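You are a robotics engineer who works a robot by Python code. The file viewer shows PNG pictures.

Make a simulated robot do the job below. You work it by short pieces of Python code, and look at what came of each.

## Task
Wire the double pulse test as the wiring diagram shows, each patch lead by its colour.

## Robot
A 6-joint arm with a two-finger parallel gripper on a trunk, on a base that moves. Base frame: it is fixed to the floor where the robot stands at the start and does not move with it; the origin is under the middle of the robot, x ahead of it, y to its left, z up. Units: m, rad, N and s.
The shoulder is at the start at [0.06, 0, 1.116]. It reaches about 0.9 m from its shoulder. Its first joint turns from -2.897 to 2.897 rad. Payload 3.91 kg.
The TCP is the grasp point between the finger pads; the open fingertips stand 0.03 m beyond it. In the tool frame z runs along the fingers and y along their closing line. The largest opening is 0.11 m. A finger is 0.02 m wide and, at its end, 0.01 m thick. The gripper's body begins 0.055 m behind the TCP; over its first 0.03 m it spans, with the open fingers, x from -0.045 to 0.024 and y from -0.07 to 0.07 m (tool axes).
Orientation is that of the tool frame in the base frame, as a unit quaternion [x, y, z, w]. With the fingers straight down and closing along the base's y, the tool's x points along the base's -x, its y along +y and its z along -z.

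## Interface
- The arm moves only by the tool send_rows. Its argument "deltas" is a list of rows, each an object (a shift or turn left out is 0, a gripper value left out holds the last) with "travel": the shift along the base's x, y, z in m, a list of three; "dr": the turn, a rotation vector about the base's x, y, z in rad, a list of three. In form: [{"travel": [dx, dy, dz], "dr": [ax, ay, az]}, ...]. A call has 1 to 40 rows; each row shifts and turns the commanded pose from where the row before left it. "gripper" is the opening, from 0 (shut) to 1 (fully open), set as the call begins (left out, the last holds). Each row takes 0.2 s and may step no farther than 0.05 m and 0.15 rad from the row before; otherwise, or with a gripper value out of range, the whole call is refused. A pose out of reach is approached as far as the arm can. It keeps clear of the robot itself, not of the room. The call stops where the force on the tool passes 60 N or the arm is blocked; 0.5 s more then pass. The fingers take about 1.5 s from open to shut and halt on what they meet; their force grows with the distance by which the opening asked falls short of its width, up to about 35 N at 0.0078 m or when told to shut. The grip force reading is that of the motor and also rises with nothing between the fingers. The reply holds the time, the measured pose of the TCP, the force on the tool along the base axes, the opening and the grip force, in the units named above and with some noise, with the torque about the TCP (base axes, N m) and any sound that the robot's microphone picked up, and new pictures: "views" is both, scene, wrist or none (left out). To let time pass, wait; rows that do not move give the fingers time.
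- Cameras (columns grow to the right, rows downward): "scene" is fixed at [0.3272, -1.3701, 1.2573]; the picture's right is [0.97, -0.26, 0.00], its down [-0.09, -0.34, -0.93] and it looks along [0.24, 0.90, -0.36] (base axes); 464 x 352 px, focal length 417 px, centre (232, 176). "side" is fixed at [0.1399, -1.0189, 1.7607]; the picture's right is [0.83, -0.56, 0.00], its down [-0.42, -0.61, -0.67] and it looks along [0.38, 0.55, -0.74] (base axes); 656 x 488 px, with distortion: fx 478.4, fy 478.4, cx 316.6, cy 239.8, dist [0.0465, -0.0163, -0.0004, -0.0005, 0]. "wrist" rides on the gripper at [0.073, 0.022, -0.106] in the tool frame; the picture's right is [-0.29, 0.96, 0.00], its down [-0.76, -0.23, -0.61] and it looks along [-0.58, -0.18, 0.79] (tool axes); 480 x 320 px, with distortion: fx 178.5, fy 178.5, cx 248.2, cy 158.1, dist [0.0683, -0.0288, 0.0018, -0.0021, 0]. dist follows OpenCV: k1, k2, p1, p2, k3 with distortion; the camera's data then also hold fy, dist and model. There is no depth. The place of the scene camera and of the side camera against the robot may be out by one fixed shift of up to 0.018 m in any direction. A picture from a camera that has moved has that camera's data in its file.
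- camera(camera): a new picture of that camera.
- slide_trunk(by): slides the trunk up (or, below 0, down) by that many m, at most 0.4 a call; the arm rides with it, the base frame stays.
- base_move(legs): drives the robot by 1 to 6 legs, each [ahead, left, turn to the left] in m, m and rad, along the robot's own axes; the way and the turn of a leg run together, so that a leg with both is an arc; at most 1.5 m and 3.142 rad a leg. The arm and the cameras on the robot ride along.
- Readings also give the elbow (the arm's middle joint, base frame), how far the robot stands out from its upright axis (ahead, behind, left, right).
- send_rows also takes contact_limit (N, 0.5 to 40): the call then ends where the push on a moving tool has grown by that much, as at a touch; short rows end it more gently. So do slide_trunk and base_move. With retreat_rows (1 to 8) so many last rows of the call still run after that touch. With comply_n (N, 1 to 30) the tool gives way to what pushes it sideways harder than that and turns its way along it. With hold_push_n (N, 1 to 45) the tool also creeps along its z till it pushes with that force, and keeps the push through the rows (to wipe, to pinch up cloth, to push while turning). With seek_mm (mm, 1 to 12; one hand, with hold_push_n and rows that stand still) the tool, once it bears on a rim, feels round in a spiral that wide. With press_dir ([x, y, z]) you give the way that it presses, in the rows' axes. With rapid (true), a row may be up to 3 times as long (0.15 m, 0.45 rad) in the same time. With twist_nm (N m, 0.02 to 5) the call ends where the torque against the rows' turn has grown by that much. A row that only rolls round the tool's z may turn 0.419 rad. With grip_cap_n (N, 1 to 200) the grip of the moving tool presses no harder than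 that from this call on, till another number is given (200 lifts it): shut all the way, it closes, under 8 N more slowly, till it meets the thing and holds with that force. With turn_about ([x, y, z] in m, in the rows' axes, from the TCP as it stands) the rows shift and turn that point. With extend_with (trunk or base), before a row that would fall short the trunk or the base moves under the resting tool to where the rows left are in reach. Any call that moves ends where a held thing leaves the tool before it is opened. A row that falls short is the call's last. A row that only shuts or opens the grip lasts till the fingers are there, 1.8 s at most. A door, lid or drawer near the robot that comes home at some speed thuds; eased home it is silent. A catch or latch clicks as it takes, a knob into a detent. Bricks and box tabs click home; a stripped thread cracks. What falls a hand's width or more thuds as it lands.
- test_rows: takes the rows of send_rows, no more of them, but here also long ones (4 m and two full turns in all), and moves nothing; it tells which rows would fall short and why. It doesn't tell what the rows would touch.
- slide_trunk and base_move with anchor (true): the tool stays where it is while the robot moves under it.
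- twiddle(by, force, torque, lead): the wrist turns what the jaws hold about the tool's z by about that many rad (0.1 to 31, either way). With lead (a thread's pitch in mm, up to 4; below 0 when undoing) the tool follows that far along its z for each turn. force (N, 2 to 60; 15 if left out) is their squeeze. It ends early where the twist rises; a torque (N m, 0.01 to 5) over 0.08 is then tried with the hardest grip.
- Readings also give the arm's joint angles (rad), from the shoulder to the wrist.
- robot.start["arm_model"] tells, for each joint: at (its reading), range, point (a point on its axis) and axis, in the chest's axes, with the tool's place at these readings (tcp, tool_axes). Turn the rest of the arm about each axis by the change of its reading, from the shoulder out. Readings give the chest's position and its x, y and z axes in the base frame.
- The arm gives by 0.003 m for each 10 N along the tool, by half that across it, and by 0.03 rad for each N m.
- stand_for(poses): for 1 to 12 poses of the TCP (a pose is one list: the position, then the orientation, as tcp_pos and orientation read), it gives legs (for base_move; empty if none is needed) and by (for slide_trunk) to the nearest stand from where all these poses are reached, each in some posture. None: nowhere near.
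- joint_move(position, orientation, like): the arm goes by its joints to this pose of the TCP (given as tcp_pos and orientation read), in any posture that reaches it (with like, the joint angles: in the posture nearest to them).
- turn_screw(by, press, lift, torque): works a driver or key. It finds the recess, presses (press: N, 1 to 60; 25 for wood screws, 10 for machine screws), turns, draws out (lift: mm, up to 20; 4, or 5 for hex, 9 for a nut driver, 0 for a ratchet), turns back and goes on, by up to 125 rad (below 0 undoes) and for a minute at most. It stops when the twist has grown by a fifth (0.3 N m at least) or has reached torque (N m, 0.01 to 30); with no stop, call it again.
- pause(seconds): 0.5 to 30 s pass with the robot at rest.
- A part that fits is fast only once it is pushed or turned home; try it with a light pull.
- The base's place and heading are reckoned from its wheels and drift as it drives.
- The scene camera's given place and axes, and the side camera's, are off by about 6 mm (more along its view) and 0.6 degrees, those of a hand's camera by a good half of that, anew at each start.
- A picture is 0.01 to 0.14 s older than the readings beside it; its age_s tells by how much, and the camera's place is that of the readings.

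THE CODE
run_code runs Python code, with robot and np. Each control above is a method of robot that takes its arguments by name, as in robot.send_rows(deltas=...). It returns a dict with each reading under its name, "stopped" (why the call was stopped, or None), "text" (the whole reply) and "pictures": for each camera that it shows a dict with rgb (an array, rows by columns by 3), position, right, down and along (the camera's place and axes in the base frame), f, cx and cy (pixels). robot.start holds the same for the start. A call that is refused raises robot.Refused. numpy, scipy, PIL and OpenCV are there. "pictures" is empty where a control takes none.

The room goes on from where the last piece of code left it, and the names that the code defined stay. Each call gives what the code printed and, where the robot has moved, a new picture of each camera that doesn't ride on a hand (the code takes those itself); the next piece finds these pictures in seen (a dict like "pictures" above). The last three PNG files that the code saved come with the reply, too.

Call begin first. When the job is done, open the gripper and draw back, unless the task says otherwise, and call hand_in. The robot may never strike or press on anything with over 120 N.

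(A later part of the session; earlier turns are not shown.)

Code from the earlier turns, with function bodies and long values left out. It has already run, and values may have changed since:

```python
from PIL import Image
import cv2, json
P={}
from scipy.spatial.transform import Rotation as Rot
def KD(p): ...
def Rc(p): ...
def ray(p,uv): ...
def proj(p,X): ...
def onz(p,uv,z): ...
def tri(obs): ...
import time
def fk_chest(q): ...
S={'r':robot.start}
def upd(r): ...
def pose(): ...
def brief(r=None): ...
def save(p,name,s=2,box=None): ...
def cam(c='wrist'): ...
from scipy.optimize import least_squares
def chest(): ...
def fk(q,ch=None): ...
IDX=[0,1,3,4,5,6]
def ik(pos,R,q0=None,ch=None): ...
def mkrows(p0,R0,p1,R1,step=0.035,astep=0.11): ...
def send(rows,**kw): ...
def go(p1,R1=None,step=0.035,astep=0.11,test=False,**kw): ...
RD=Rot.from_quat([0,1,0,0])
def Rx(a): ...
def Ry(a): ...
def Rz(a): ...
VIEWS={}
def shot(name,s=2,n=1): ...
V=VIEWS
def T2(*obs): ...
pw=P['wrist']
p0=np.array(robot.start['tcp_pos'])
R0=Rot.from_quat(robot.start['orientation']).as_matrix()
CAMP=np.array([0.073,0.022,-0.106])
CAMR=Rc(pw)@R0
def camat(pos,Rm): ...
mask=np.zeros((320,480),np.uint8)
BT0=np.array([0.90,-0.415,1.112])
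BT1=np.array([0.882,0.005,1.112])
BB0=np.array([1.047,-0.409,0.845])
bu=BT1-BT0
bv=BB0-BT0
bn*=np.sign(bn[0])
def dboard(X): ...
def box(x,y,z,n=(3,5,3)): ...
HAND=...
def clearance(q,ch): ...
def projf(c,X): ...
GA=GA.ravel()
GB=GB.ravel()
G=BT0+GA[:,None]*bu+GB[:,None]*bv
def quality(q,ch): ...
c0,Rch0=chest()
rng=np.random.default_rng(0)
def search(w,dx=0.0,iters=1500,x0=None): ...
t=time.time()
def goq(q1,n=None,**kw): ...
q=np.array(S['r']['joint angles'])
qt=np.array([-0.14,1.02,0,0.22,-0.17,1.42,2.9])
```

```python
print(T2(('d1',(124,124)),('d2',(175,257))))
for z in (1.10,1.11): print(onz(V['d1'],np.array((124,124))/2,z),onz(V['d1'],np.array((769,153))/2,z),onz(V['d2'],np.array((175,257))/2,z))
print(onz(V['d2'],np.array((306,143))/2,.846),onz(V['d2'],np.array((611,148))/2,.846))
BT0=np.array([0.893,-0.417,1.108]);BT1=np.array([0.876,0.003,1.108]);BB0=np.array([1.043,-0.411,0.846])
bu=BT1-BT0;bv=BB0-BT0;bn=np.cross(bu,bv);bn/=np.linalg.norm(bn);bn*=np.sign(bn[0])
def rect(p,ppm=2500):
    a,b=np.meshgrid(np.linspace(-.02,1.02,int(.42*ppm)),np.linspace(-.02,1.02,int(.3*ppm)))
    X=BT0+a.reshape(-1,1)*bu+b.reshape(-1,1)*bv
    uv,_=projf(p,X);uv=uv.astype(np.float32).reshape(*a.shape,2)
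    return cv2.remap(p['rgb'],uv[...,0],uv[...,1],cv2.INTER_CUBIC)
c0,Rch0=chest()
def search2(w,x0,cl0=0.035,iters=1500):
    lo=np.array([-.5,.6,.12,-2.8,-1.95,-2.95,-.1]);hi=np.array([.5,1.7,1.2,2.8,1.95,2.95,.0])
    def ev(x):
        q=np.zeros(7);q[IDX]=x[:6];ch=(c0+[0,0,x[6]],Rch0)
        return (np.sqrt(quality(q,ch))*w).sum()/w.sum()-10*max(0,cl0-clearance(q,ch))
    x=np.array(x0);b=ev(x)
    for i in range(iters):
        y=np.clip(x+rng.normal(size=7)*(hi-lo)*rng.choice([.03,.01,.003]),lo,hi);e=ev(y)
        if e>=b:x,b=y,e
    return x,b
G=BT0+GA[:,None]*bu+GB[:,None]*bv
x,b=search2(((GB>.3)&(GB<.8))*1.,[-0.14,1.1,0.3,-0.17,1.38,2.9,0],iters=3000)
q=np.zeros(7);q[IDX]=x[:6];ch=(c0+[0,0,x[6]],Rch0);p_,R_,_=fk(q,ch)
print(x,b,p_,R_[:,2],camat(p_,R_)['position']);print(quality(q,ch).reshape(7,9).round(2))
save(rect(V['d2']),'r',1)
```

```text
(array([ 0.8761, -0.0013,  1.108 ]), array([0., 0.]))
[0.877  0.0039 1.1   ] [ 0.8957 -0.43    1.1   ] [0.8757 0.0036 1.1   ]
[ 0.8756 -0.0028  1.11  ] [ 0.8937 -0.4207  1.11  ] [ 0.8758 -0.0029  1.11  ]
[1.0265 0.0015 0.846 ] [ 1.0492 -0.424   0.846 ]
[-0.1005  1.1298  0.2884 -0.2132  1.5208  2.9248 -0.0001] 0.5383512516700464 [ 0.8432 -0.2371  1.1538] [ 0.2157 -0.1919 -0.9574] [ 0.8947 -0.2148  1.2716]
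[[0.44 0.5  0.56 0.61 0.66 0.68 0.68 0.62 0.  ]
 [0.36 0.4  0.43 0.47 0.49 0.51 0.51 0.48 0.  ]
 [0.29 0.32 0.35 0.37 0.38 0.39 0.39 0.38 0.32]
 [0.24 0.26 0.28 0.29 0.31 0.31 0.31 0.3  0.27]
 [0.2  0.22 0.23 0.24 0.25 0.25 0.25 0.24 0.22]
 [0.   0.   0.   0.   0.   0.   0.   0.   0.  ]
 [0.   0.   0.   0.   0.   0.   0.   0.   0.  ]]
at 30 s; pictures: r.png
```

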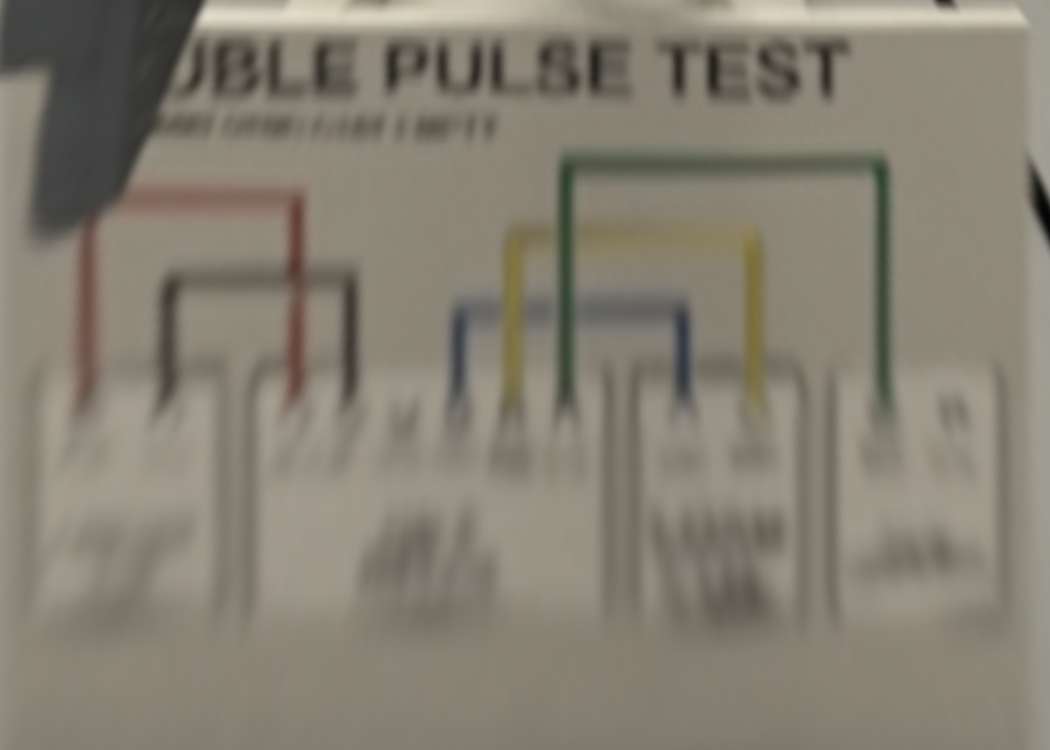

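```python
goq(q,contact_limit=6); brief(); shot('d3',n=6); print(S['r']['joint angles'],S['r']['chest position'])
save(rect(V['d3']),'r',1)
```

```text
t 35.0 pos [0.84, -0.239, 1.153] q [0.978, 0.147, 0.095, 0.112] F [0.2, -0.1, -0.3] T [0.0, -0.01, -0.03] open 0.1099 gf 0.0 stop None
[-0.096, 1.105, 0.0, 0.339, -0.211, 1.491, 2.927] [0.0891, -0.2566, 1.1467]
at 35 s; pictures: scene, side, d3.png, r.png
```

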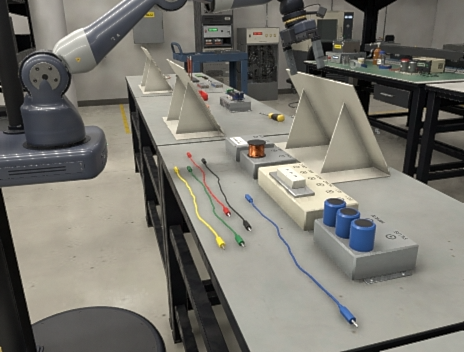

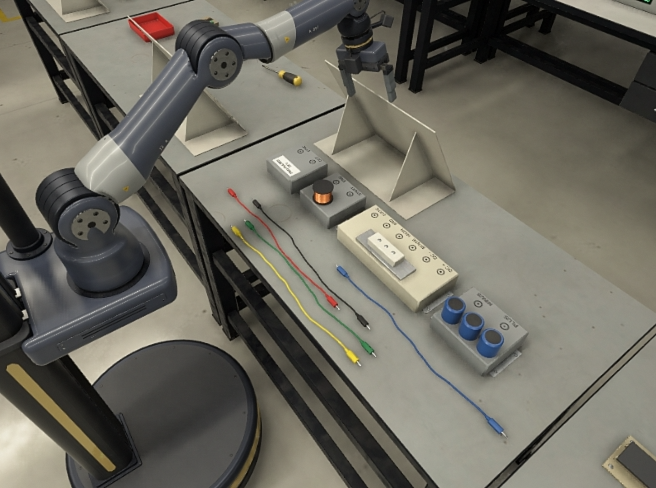

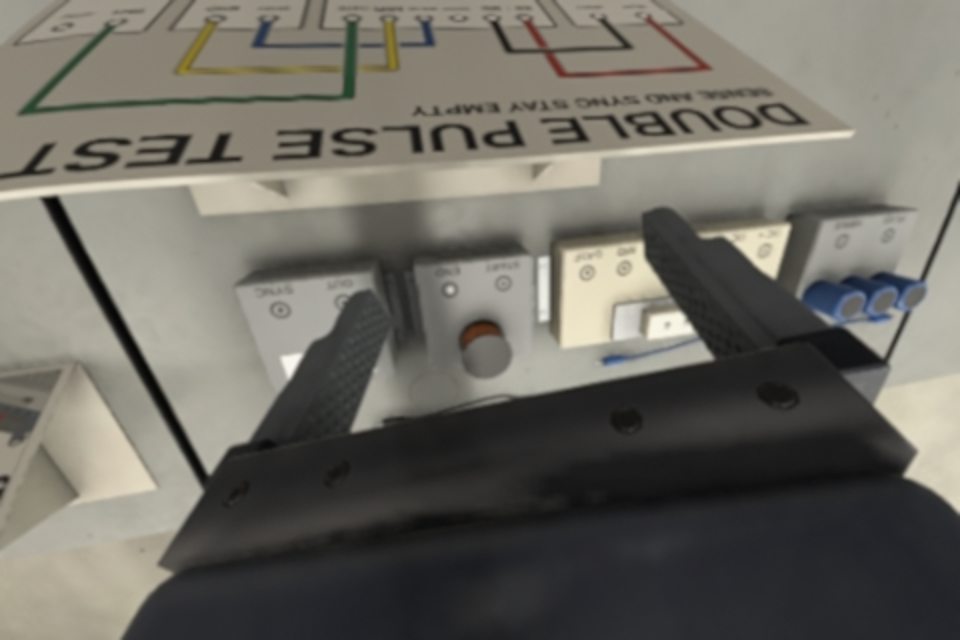

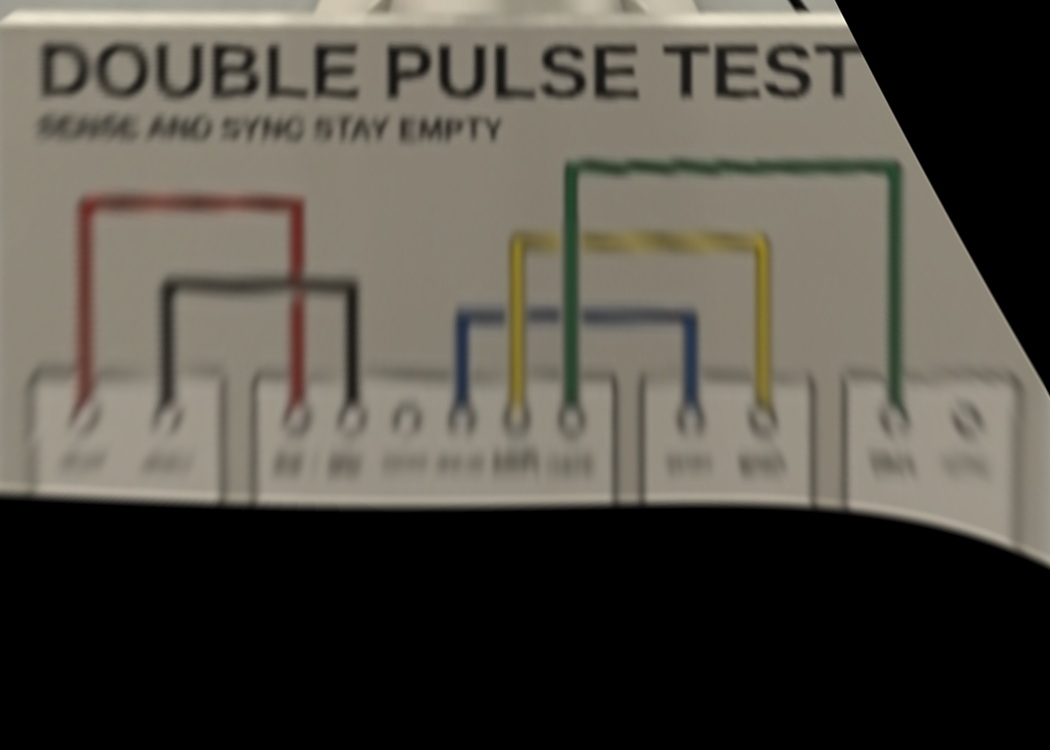

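```python
frames=[]
pc,Rcur=pose()
for k,(dy,dz,a) in enumerate([(0,.008,-3),(.012,.010,-4),(.024,.008,-3.3),(.036,.01,-4.5),(.02,.012,-5),(-.01,.01,-3.6),(-.025,.008,-4.2),(-.04,.01,-3.1),(-.055,.009,-4.8),(-.07,.01,-3.9),(-.035,.012,-5.2),(0,.012,-4.4)]):
    go(pc+[0.012,dy,dz],Ry(a)*Rcur,contact_limit=6)
    frames.append(shot('f%d'%k,s=0,n=3))
brief()
rs=[rect(f) for f in frames]
ref=cv2.cvtColor(rs[1],cv2.COLOR_RGB2GRAY).astype(np.float32)
acc=[]
m=np.zeros(ref.shape,np.uint8);m[140:500,40:1000]=1
for r_ in rs:
    g=cv2.cvtColor(r_,cv2.COLOR_RGB2GRAY).astype(np.float32)
    try:
        cc,W=cv2.findTransformECC(ref[140:500,40:960],g[140:500,40:960],np.eye(3,dtype=np.float32),cv2.MOTION_HOMOGRAPHY,(3,100,1e-6),None,5)
        T_=np.array([[1,0,40],[0,1,140],[0,0,1.]]);W=T_@W@np.linalg.inv(T_)
        acc.append(cv2.warpPerspective(r_,W,(ref.shape[1],ref.shape[0]),flags=cv2.INTER_LINEAR+cv2.WARP_INVERSE_MAP).astype(np.float32));print(round(cc,3),end=' ')
    except Exception as e: print('x')
A=np.median(acc,0); A=A+2.0*(A-cv2.GaussianBlur(A,(0,0),sigmaX=3,sigmaY=8))
save(np.clip(A*1.3,0,255).astype(np.uint8),'r',1.2)
```

```text
t 49.7 pos [0.8526, -0.2401, 1.1662] q [0.974, 0.143, 0.132, 0.121] F [0.0, 0.1, 0.8] T [0.0, 0.01, -0.02] open 0.1099 gf 0.1 stop None
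0.972 1.0 0.979 0.971 0.966 0.918 0.746 0.638 0.427 0.127 0.719 0.978
at 50 s; pictures: scene, side, r.png
```

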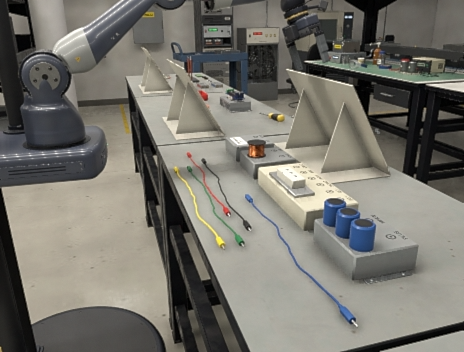

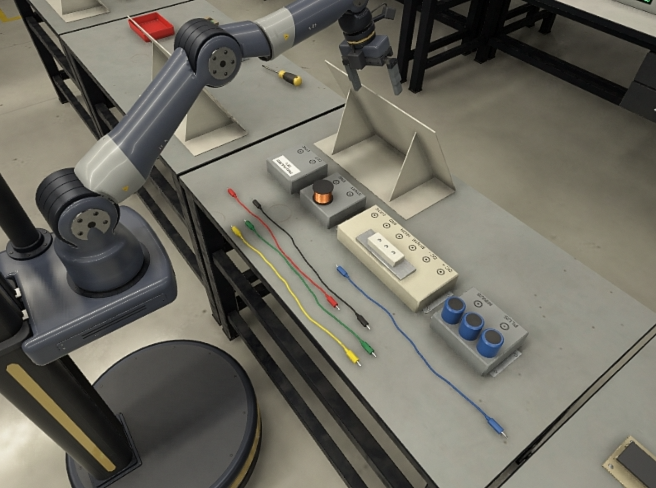

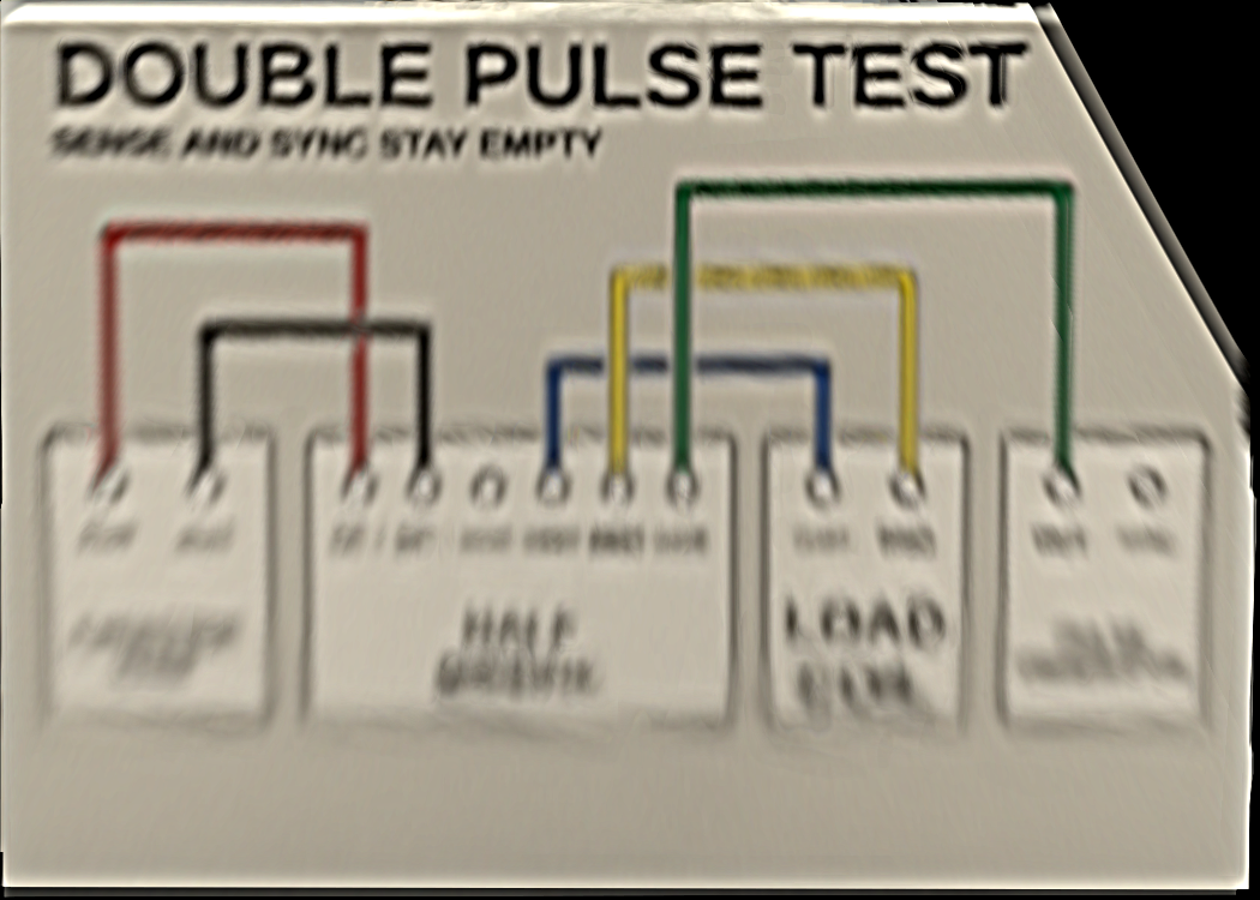

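```python
go([0.80,-0.24,1.21],contact_limit=8); go([0.66,-0.24,1.21],Rz(-157)*RD); brief(); print(S['r']['joint angles'])
q=np.array(S['r']['joint angles']); q[6]=-0.2
goq(q); brief()
go([0.53,-0.16,1.02],Rz(17)*RD); shot('b1',n=3)
go([0.50,-0.20,0.92],Rz(17)*RD); shot('b2',n=3); brief(); print(S['r']['joint angles'])
```

```text
t 54.4 pos [0.6587, -0.239, 1.2121] q [0.98, 0.201, 0.002, -0.003] F [0.4, 1.1, 0.2] T [-0.03, 0.03, 0.02] open 0.1099 gf 0.1 stop None
[-0.038, 0.585, 0.0, 1.038, 0.005, 1.513, 2.768]
t 61.4 pos [0.6582, -0.2425, 1.2157] q [-0.113, 0.994, 0.003, 0.008] F [-0.4, -0.4, 1.0] T [0.01, 0.01, 0.01] open 0.1099 gf 0.0 stop None
t 64.7 pos [0.498, -0.1993, 0.92] q [-0.147, 0.989, 0.0, -0.001] F [0.4, 0.4, -0.2] T [0.05, 0.02, 0.0] open 0.1099 gf 0.1 stop None
[-0.168, 0.738, 0.0, 1.908, 0.003, 0.497, -0.14]
at 65 s; pictures: scene, side, b1.png, b2.png
```

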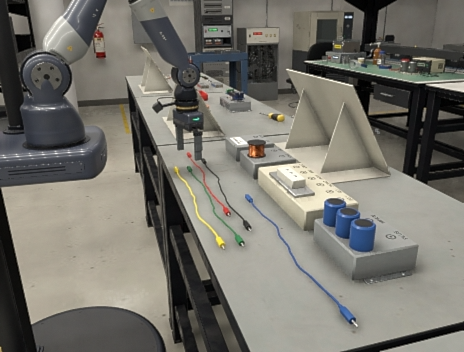

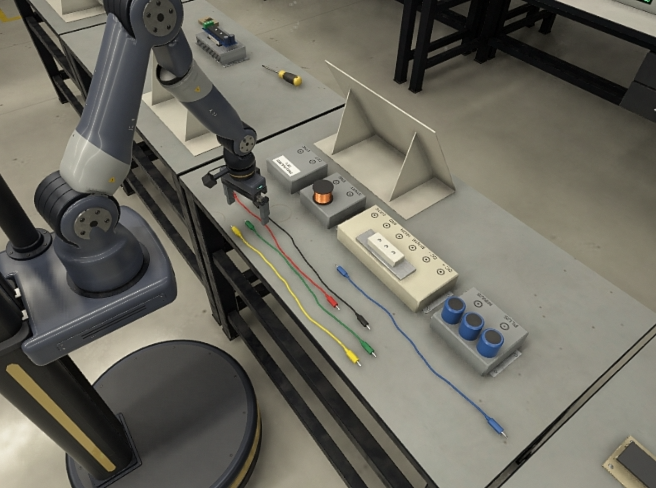

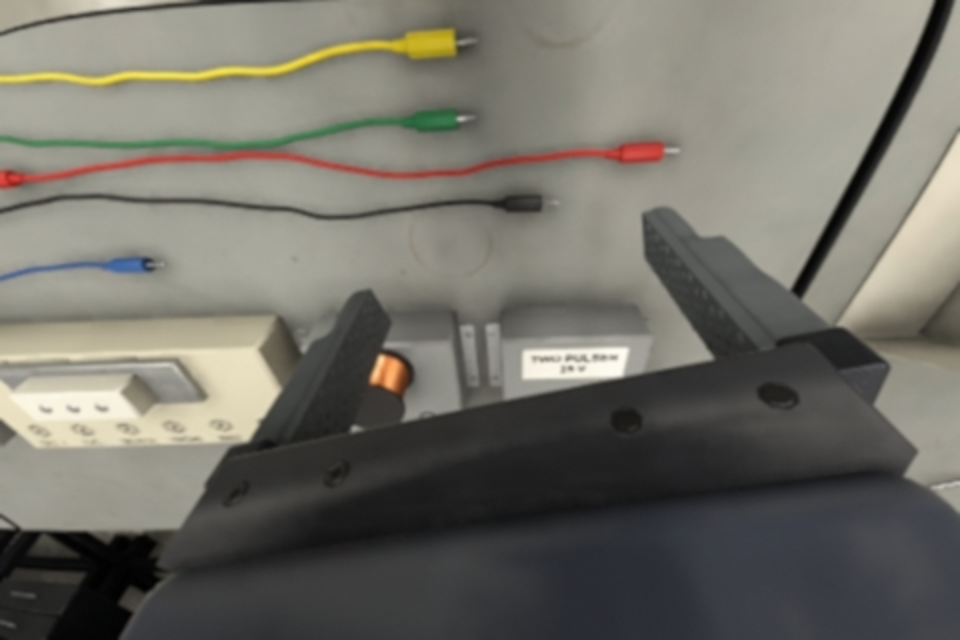

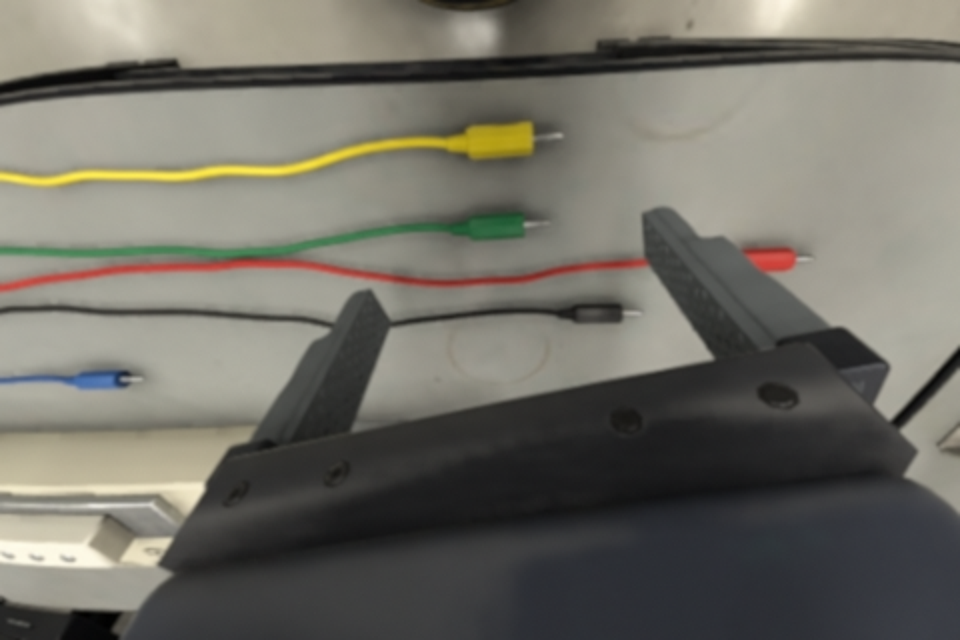

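```python
for k,a,b in [('yel face',(456,43),(532,138)),('yel tip',(476,41),(563,135)),('yel back',(406,45),(467,142)),('yel relief',(392,46),(448,144)),('grn face',(456,120),(523,225)),('grn tip',(476,118),(550,223)),('grn back',(416,121),(470,227))]:
    print(k,*T2(('b1',a),('b2',b)))
go([0.55,-0.24,1.10],Rz(17)*RD)
upd(robot.base_move(legs=[[0.0,-0.21,0]],contact_limit=10)); print(S['r']['text'])
CAL=[]
def calshot(pos,R):
    go(pos,R); upd(robot.pause(seconds=0.5)); p=shot('c%d'%len(CAL),s=0,n=3); CAL.append(p); return p
calshot([0.74,-0.50,1.02],Rz(17)*RD); save(CAL[-1],'c0')
calshot([0.70,-0.50,1.02],Ry(-35)*RD); save(CAL[-1],'c1'); brief()
```

```text
yel face [ 0.4574 -0.1844  0.8473] [0.0002 0.0002]
yel tip [ 0.4559 -0.1717  0.8515] [0.0004 0.0004]
yel back [ 0.4584 -0.2135  0.852 ] [0. 0.]
yel relief [ 0.459  -0.2217  0.8531] [0.0001 0.0001]
grn face [ 0.497  -0.1869  0.8507] [0.0001 0.0001]
grn tip [ 0.4955 -0.1734  0.8518] [0.0002 0.0002]
grn back [ 0.4979 -0.2139  0.8509] [0.0002 0.0002]
time_s: 71.7
tcp_pos: [0.5465, -0.4564, 1.0995]
orientation: [-0.145, 0.989, 0.0, -0.002]
contact_force: [-0.5, 0.9, 0.1]
torque: [0.02, 0.01, 0.02]
opening: 0.1099
grip_force: 0.1
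joint angles: [-0.045, 0.424, 0.0, 1.641, 0.0, 1.08, -0.258]
elbow: [0.2651, -0.4664, 1.4894]
trunk travel left (down, up): [-0.586, 0.004]
robot x, y, heading: [0.0825, -0.467, -0.017]
stands out: [0.511, 0.296, 0.296, 0.296]
chest position: [0.0846, -0.4702, 1.1467]
chest axes: [[0.9999, -0.0115, -0.0006], [0.0115, 0.9999, -0.0002], [0.0006, 0.0002, 1.0]]
t 77.2 pos [0.7001, -0.5004, 1.0228] q [0.002, 0.954, 0.002, 0.299] F [-0.2, -0.4, 0.5] T [-0.01, -0.02, 0.0] open 0.1099 gf 0.0 stop None
at 77 s; pictures: scene, side, c0.png, c1.png
```

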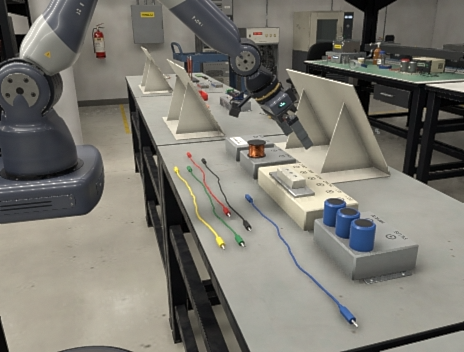

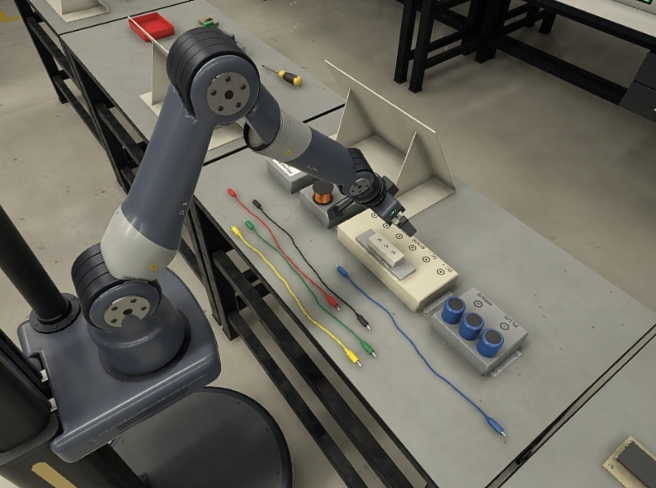

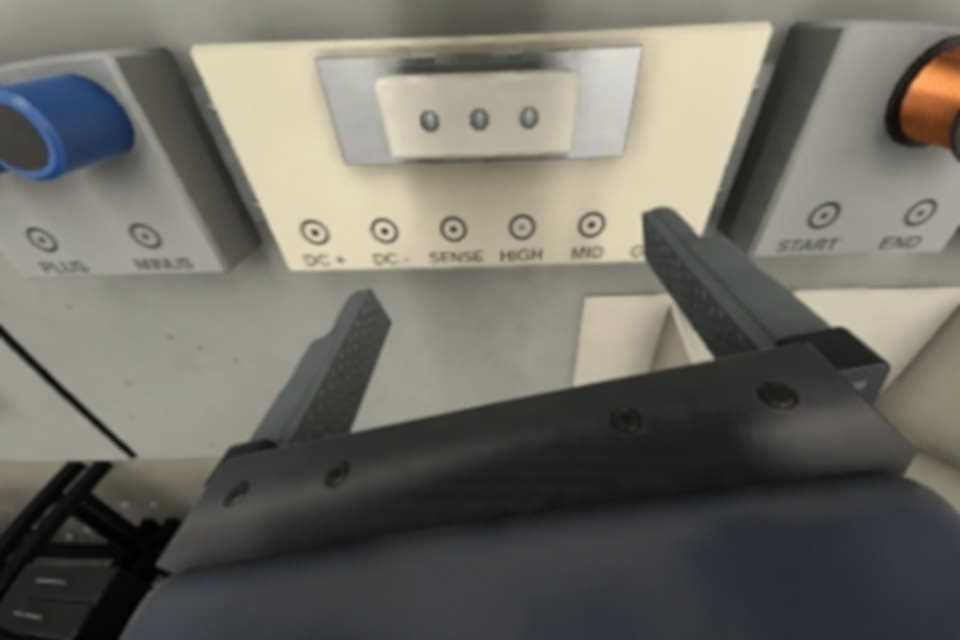

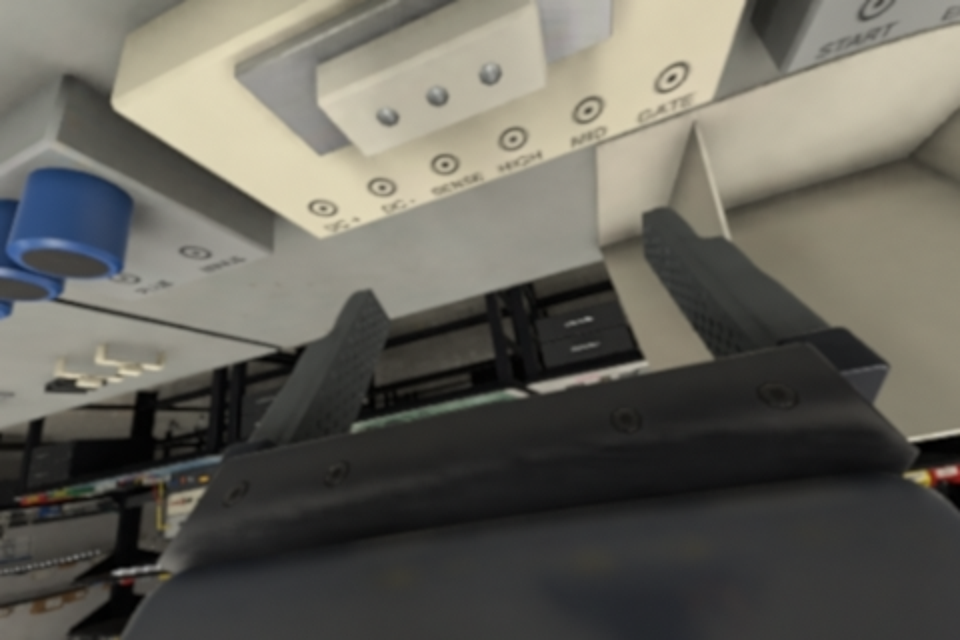

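```python
for pos,R in [([0.73,-0.58,0.99],Ry(-25)*RD),([0.74,-0.74,1.04],Rz(10)*Ry(-15)*RD),([0.76,-0.70,1.02],Rz(60)*RD),([0.75,-0.55,1.0],Rz(90)*RD),([0.76,-0.50,1.03],Rx(-25)*Rz(100)*RD),
              ([0.74,-0.45,1.02],Rx(25)*Rz(10)*RD),([0.75,-0.45,1.02],Rz(-60)*RD),([0.75,-0.60,1.02],Rx(20)*Rz(-80)*RD),([0.73,-0.43,0.99],Ry(-25)*RD),([0.73,-0.27,1.03],Ry(-20)*RD),([0.73,-0.14,1.0],Rz(17)*Ry(-10)*RD),([0.72,-0.22,1.03],Rz(-50)*RD),([0.70,-0.5,1.08],Rz(17)*RD)]:
    calshot(pos,R)
brief()
SOCK={'PLUS':[.779,-.79],'MINUS':[.776,-.73],'DC+':[.771,-.624],'DC-':[.769,-.577],'SENSE':[.767,-.53],'HIGH':[.765,-.484],'MID':[.763,-.437],'GATE':[.7604,-.39],'START':[.756,-.29],'END':[.754,-.23],'OUT':[.749,-.115],'SYNC':[.746,-.055]}
SOCK={k:np.array(v+[.894]) for k,v in SOCK.items()}
def plane(p,c,half=0.02,res=0.00025,e1=(0,-1,0),e2=(-1,0,0),hy=None):
    n=int(round(half/res)); m=n if hy is None else int(round(hy/res))
    a,b=np.meshgrid(np.arange(-n,n+1)*res,np.arange(-m,m+1)*res)
    X=c+a.reshape(-1,1)*np.array(e1)+b.reshape(-1,1)*np.array(e2)
    uv,z=projf2(p,X); uv=uv.astype(np.float32).reshape(*a.shape,2); uv[z.reshape(a.shape)<0.01]=-10
    return cv2.remap(p['rgb'],uv[...,0],uv[...,1],cv2.INTER_CUBIC),uv
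def projf2(c,X):
    X=np.atleast_2d(X);K,D=KD(c)
    Xc=(X-c['position'])@Rc(c).T; z=np.maximum(Xc[:,2],1e-3); x=Xc[:,0]/z;y=Xc[:,1]/z; r2=np.minimum(x*x+y*y,2.9)
    k=1+D[0]*r2+D[1]*r2*r2
    return np.c_[(x*k+2*D[2]*x*y+D[3]*(r2+2*x*x))*K[0,0]+K[0,2],(y*k+D[2]*(r2+2*y*y)+2*D[3]*x*y)*K[1,1]+K[1,2]],Xc[:,2]
def mosaic(ims,cols):
    ims=list(ims)
    while len(ims)%cols: ims.append(np.zeros_like(ims[0]))
    return np.vstack([np.hstack(ims[i:i+cols]) for i in range(0,len(ims),cols)])
save(mosaic([plane(p,SOCK[k],res=0.0005)[0] for p in CAL for k in SOCK],12),'m',1)
for p in CAL:
    t_,R_=p['tcp']; print(R_.inv().apply(p['position']-t_),Rot.from_matrix(Rc(p)@R_.as_matrix()@CAMR.T).as_rotvec())
```

```text
t 112.3 pos [0.6997, -0.498, 1.0809] q [-0.151, 0.989, 0.001, -0.002] F [0.8, -0.7, -0.3] T [-0.02, 0.0, 0.03] open 0.1099 gf 0.0 stop None
[ 0.0716  0.0201 -0.1042] [-0.0007 -0.0016  0.0014]
[ 0.0729  0.0213 -0.1041] [ 0.0026 -0.0001 -0.0006]
[ 0.0735  0.0221 -0.104 ] [ 0.     -0.0002  0.0012]
[ 0.0719  0.0216 -0.1041] [ 0.0015 -0.      0.0023]
[ 0.0742  0.0219 -0.1039] [ 0.0005  0.0018 -0.0008]
[ 0.0716  0.0219 -0.1048] [ 0.0001 -0.0023  0.0012]
[ 0.0728  0.0213 -0.1042] [ 0.0004 -0.0007  0.0004]
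[ 0.0736  0.0212 -0.1057] [ 0.0002 -0.     -0.0029]
[ 0.0722  0.0219 -0.1056] [ 0.0003 -0.0041  0.0003]
[ 0.0723  0.0223 -0.1029] [ 0.0016  0.0013 -0.0019]
[ 0.0731  0.0218 -0.1052] [ 0.0015 -0.0033 -0.0015]
[ 0.0753  0.0227 -0.105 ] [ 0.001  -0.0006  0.0023]
[ 0.0738  0.0201 -0.1035] [ 0.0022 -0.0024 -0.001 ]
[ 0.0729  0.0217 -0.1041] [ 0.0028 -0.0026  0.0022]
[ 0.0727  0.0217 -0.105 ] [-0.0006  0.0001  0.0029]
at 112 s; pictures: scene, side, m.png
```

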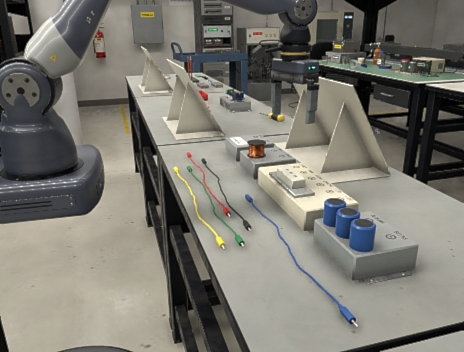

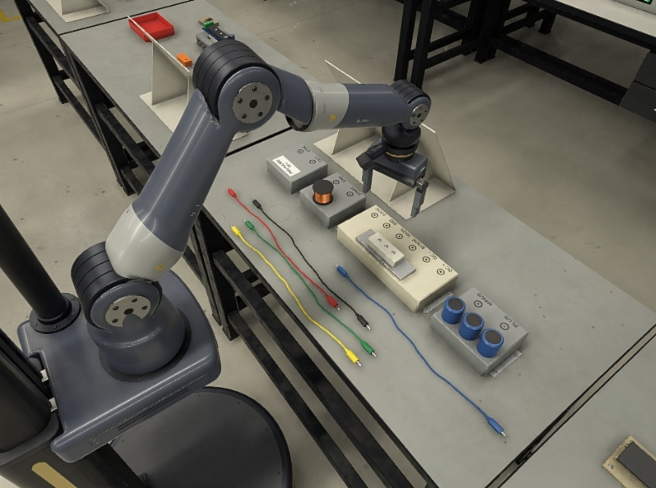

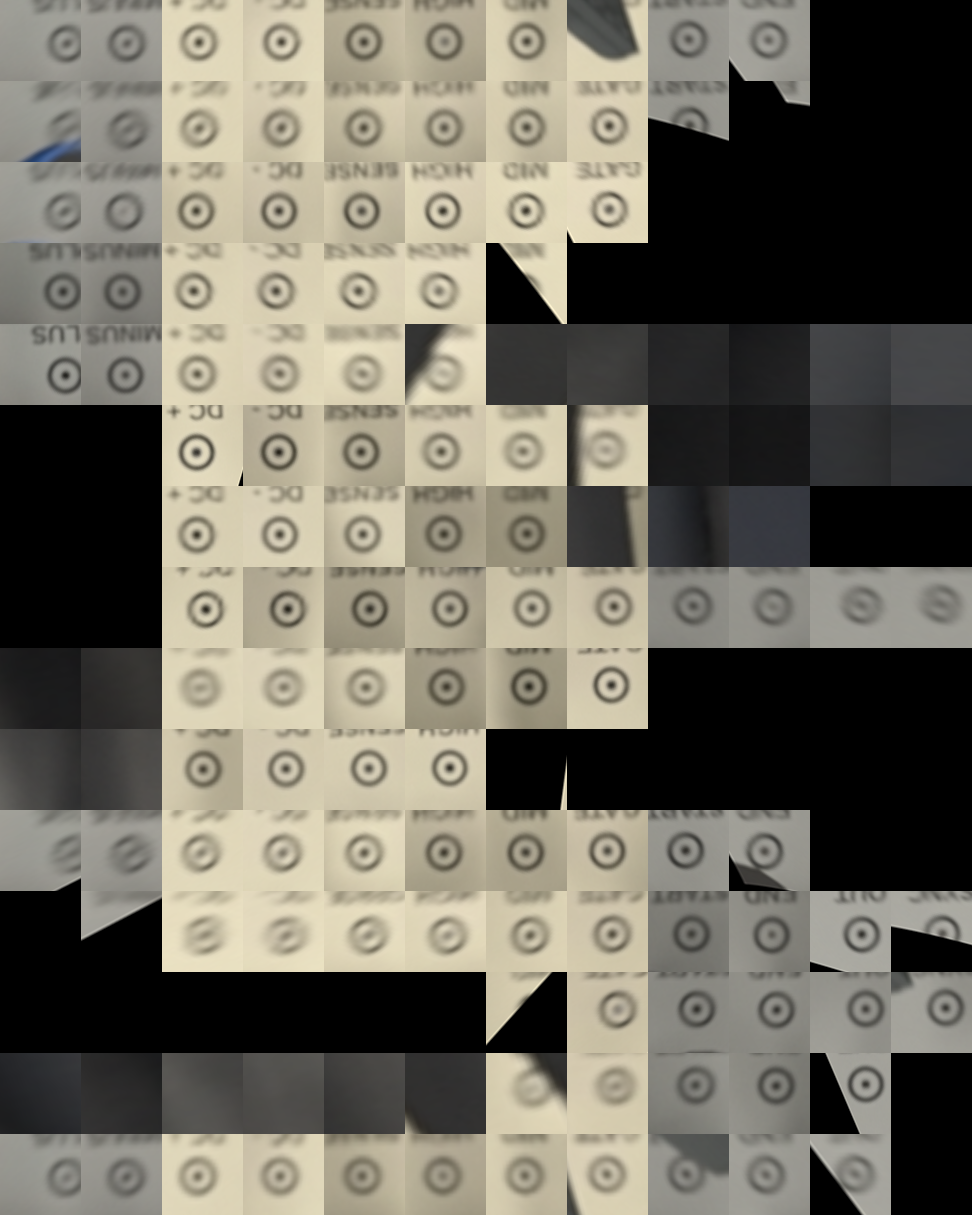

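```python
ps=[cam() for _ in range(6)]
print(np.array([p['position'] for p in ps])); print(np.array([p['along'] for p in ps]))
rr=[robot.pause(seconds=0.5) for _ in range(6)]
print(np.array([r['tcp_pos']+r['orientation']+r['joint angles'] for r in rr]))
SOCK['PLUS'][1]-=0.011;SOCK['MINUS'][1]-=.002;SOCK['OUT'][1]-=.005;SOCK['SYNC'][1]-=.005
yy,xx=np.mgrid[-48:49,-48:49]*0.00025; rr_=np.hypot(xx,yy)
TPL=(1-np.exp(-((rr_-0.0078)/0.0017)**2)-0.6*np.exp(-(rr_/0.002)**2)).astype(np.float32)
def findring(p,c,half=0.022):
    im,uv=plane(p,c,half); g=cv2.cvtColor(im,cv2.COLOR_RGB2GRAY).astype(np.float32)
    m=cv2.matchTemplate(g,TPL,cv2.TM_CCOEFF_NORMED); i,j=np.unravel_index(m.argmax(),m.shape)
    u=uv[i+48,j+48]
    ok=8<u[0]<472 and 8<u[1]<312
    return u.astype(float),(m.max() if ok else 0)
OBS=[]
for i,p in enumerate(CAL):
    for k in SOCK:
        u,s=findring(p,SOCK[k])
        if s>0.7: OBS.append((i,k,u,s))
print(len(OBS))
names=list(SOCK)
def camfix(p,h,e=np.zeros(6)):
    # h: correction in camera frame
    R_=Rc(p);U,_,Vt=np.linalg.svd(R_);R_=U@Vt
    M=Rot.from_rotvec(h[3:6]+e[3:]).as_matrix()@R_
    d=dict(p);d.update(position=p['position']+R_.T@(h[:3]+e[:3]),right=M[0],down=M[1],along=M[2]);return d
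def res(x):
    h=x[:6];Sx=x[6:42].reshape(12,3);E=x[42:].reshape(-1,6)
    cs=[camfix(p,h,E[i]) for i,p in enumerate(CAL)]
    o=[(projf2(cs[i],Sx[names.index(k)])[0][0]-u)/0.25 for i,k,u,s in OBS]
    return np.r_[np.ravel(o),(E[:,:3]/0.0007).ravel(),(E[:,3:]/0.002).ravel(),h[:3]/0.004,h[3:]/0.008,(Sx[:,2]-Sx[:,2].mean())/0.0007]
x0=np.r_[np.zeros(6),np.ravel([SOCK[k] for k in names]),np.zeros(6*len(CAL))]
s=least_squares(res,x0,loss='soft_l1',x_scale=0.001)
H=s.x[:6];print('H',H,'rms px',np.sqrt(np.mean(s.fun[:2*len(OBS)]**2))*.25)
C=np.linalg.inv(s.jac.T@s.jac);print(np.sqrt(np.diag(C))[:9])
for k,v in zip(names,s.x[6:42].reshape(12,3)): SOCK[k]=v;print(k,v)
print(s.x[42:].reshape(-1,6))
```

```text
[[ 0.6243 -0.4991  1.1862]
 [ 0.6243 -0.4991  1.1862]
 [ 0.6243 -0.4991  1.1862]
 [ 0.6243 -0.4991  1.1862]
 [ 0.6243 -0.4991  1.1862]
 [ 0.6243 -0.4991  1.1862]]
[[ 0.6034  0.0056 -0.7975]
 [ 0.6034  0.0056 -0.7975]
 [ 0.6034  0.0056 -0.7975]
 [ 0.6034  0.0056 -0.7975]
 [ 0.6034  0.0056 -0.7975]
 [ 0.6034  0.0056 -0.7975]]
[[ 0.6997 -0.498   1.0809 -0.151   0.989   0.001  -0.002   0.038   0.819   0.      1.063   0.      1.265  -0.354 ]
 [ 0.6997 -0.498   1.0809 -0.151   0.989   0.001  -0.002   0.038   0.819   0.      1.063   0.      1.265  -0.354 ]
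 [ 0.6997 -0.498   1.0809 -0.151   0.989   0.001  -0.002   0.038   0.819   0.      1.063   0.      1.265  -0.354 ]
 [ 0.6997 -0.498   1.0809 -0.151   0.989   0.001  -0.002   0.038   0.819   0.      1.063   0.      1.265  -0.354 ]
 [ 0.6997 -0.498   1.0809 -0.151   0.989   0.001  -0.002   0.038   0.819   0.      1.063   0.      1.265  -0.354 ]
 [ 0.6997 -0.498   1.0809 -0.151   0.989   0.001  -0.002   0.038   0.819   0.      1.063   0.      1.265  -0.354 ]]
99
H [-0.0016 -0.0035  0.0052  0.0013  0.0032 -0.0038] rms px 0.05965183888887108
[0.0005 0.0008 0.0008 0.0023 0.0014 0.0015 0.0007 0.0007 0.0011]
PLUS [ 0.7749 -0.8024  0.8901]
MINUS [ 0.7724 -0.7325  0.89  ]
DC+ [ 0.7685 -0.6228  0.8902]
DC- [ 0.7669 -0.5769  0.8902]
SENSE [ 0.7652 -0.531   0.8901]
HIGH [ 0.7636 -0.4852  0.8901]
MID [ 0.762  -0.4393  0.8901]
GATE [ 0.7605 -0.3934  0.89  ]
START [ 0.7568 -0.2936  0.8902]
END [ 0.7547 -0.2338  0.8902]
OUT [ 0.7509 -0.1244  0.8903]
SYNC [ 0.7488 -0.0646  0.8903]
[[ 0.0006 -0.0002 -0.0005 -0.0006  0.0001 -0.0004]
 [ 0.     -0.0003 -0.0001 -0.0006 -0.0009  0.0009]
 [ 0.      0.0009 -0.0002  0.0007 -0.     -0.0007]
 [ 0.0001 -0.0002  0.0002 -0.0001  0.0011 -0.0006]
 [ 0.0001  0.0008  0.0001  0.0012 -0.0004  0.0004]
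 [-0.     -0.0011 -0.0006 -0.0011 -0.0001  0.0001]
 [ 0.      0.0003 -0.0005  0.0004  0.     -0.0004]
 [ 0.0002  0.0001  0.0006  0.     -0.0012  0.0004]
 [ 0.      0.0003  0.0001  0.0006 -0.0002  0.0001]
 [-0.0001  0.0003 -0.0004  0.0003  0.0002  0.0001]
 [-0.0008 -0.0006  0.0005 -0.0003  0.0012  0.001 ]
 [-0.0001  0.0005  0.0012  0.0012  0.0006 -0.0014]
 [ 0.0003 -0.0002 -0.     -0.0003 -0.0005 -0.0002]
 [-0.0005 -0.0004 -0.0004 -0.0005  0.0001  0.0015]
 [-0.     -0.0003  0.0008 -0.0005  0.0002 -0.0009]]
at 115 s; pictures: scene, side
```

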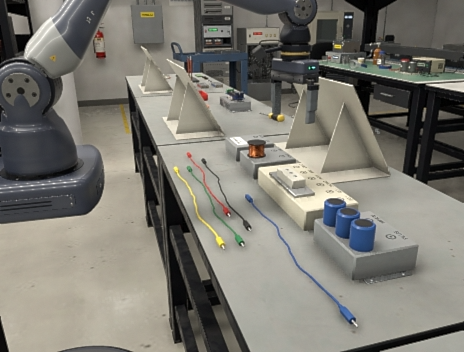

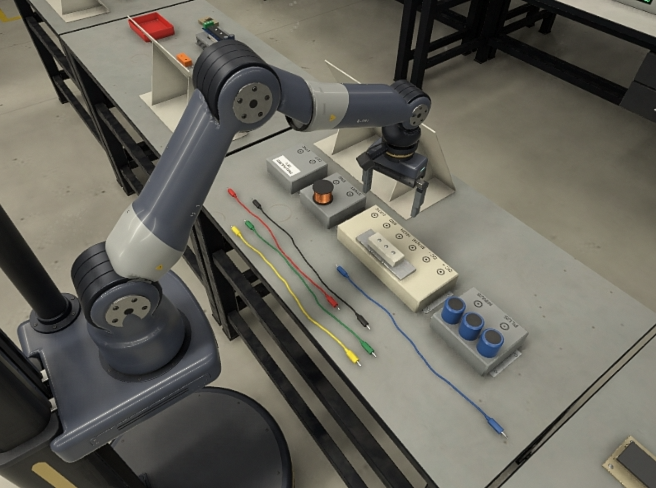

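```python
CAMP=np.array([0.0729,0.0216,-0.1044])
def shot(name,s=2,n=2):
    ps=[cam() for _ in range(n)]
    p=camfix(ps[-1],H); p['raw']={k:v for k,v in ps[-1].items() if k!='rgb'}; p['tcp']=pose(); p['r']=S['r']
    if n>1: p['rgb']=np.mean([x['rgb'].astype(float) for x in ps],0).round().astype(np.uint8)
    VIEWS[name]=p
    if s: save(p,name,s)
    return p
from PIL import ImageDraw
def topmap(p,c,hx,hy,res=0.0005,grid=0.02,name=None):
    # picture: right = -y, up = +x
    im,_=plane(p,np.array(c,float),hy,res,hy=hx); I=Image.fromarray(im);d=ImageDraw.Draw(I);h,w=im.shape[:2]
    for y in np.arange(np.ceil((c[1]-hy)/grid),np.floor((c[1]+hy)/grid)+1)*grid:
        u=(w-1)/2-(y-c[1])/res; d.line([(u,0),(u,6)],fill=(255,255,255));d.text((u-14,7),'%.2f'%y,fill=(255,255,255))
        for x in np.arange(np.ceil((c[0]-hx)/grid),np.floor((c[0]+hx)/grid)+1)*grid:
            v=(h-1)/2-(x-c[0])/res; d.point([(u,v),(u+1,v),(u-1,v),(u,v+1),(u,v-1)],fill=(255,255,255))
    for x in np.arange(np.ceil((c[0]-hx)/grid),np.floor((c[0]+hx)/grid)+1)*grid:
        v=(h-1)/2-(x-c[0])/res; d.text((2,v-5),'%.2f'%x,fill=(255,255,255))
    if name: I.save(name+'.png')
    return np.array(I)
for i,(x,y) in enumerate([(0.55,-0.17),(0.56,-0.55),(0.62,-0.85)]):
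    go([x,y,1.02],Rz(17)*Ry(10)*RD); shot('s%d'%i,s=0)
    topmap(V['s%d'%i],[0.56,y,0.847],0.13,0.26,grid=0.04,name='s%d'%i)
```

```text
at 124 s; pictures: scene, side, s0.png, s1.png, s2.png
```

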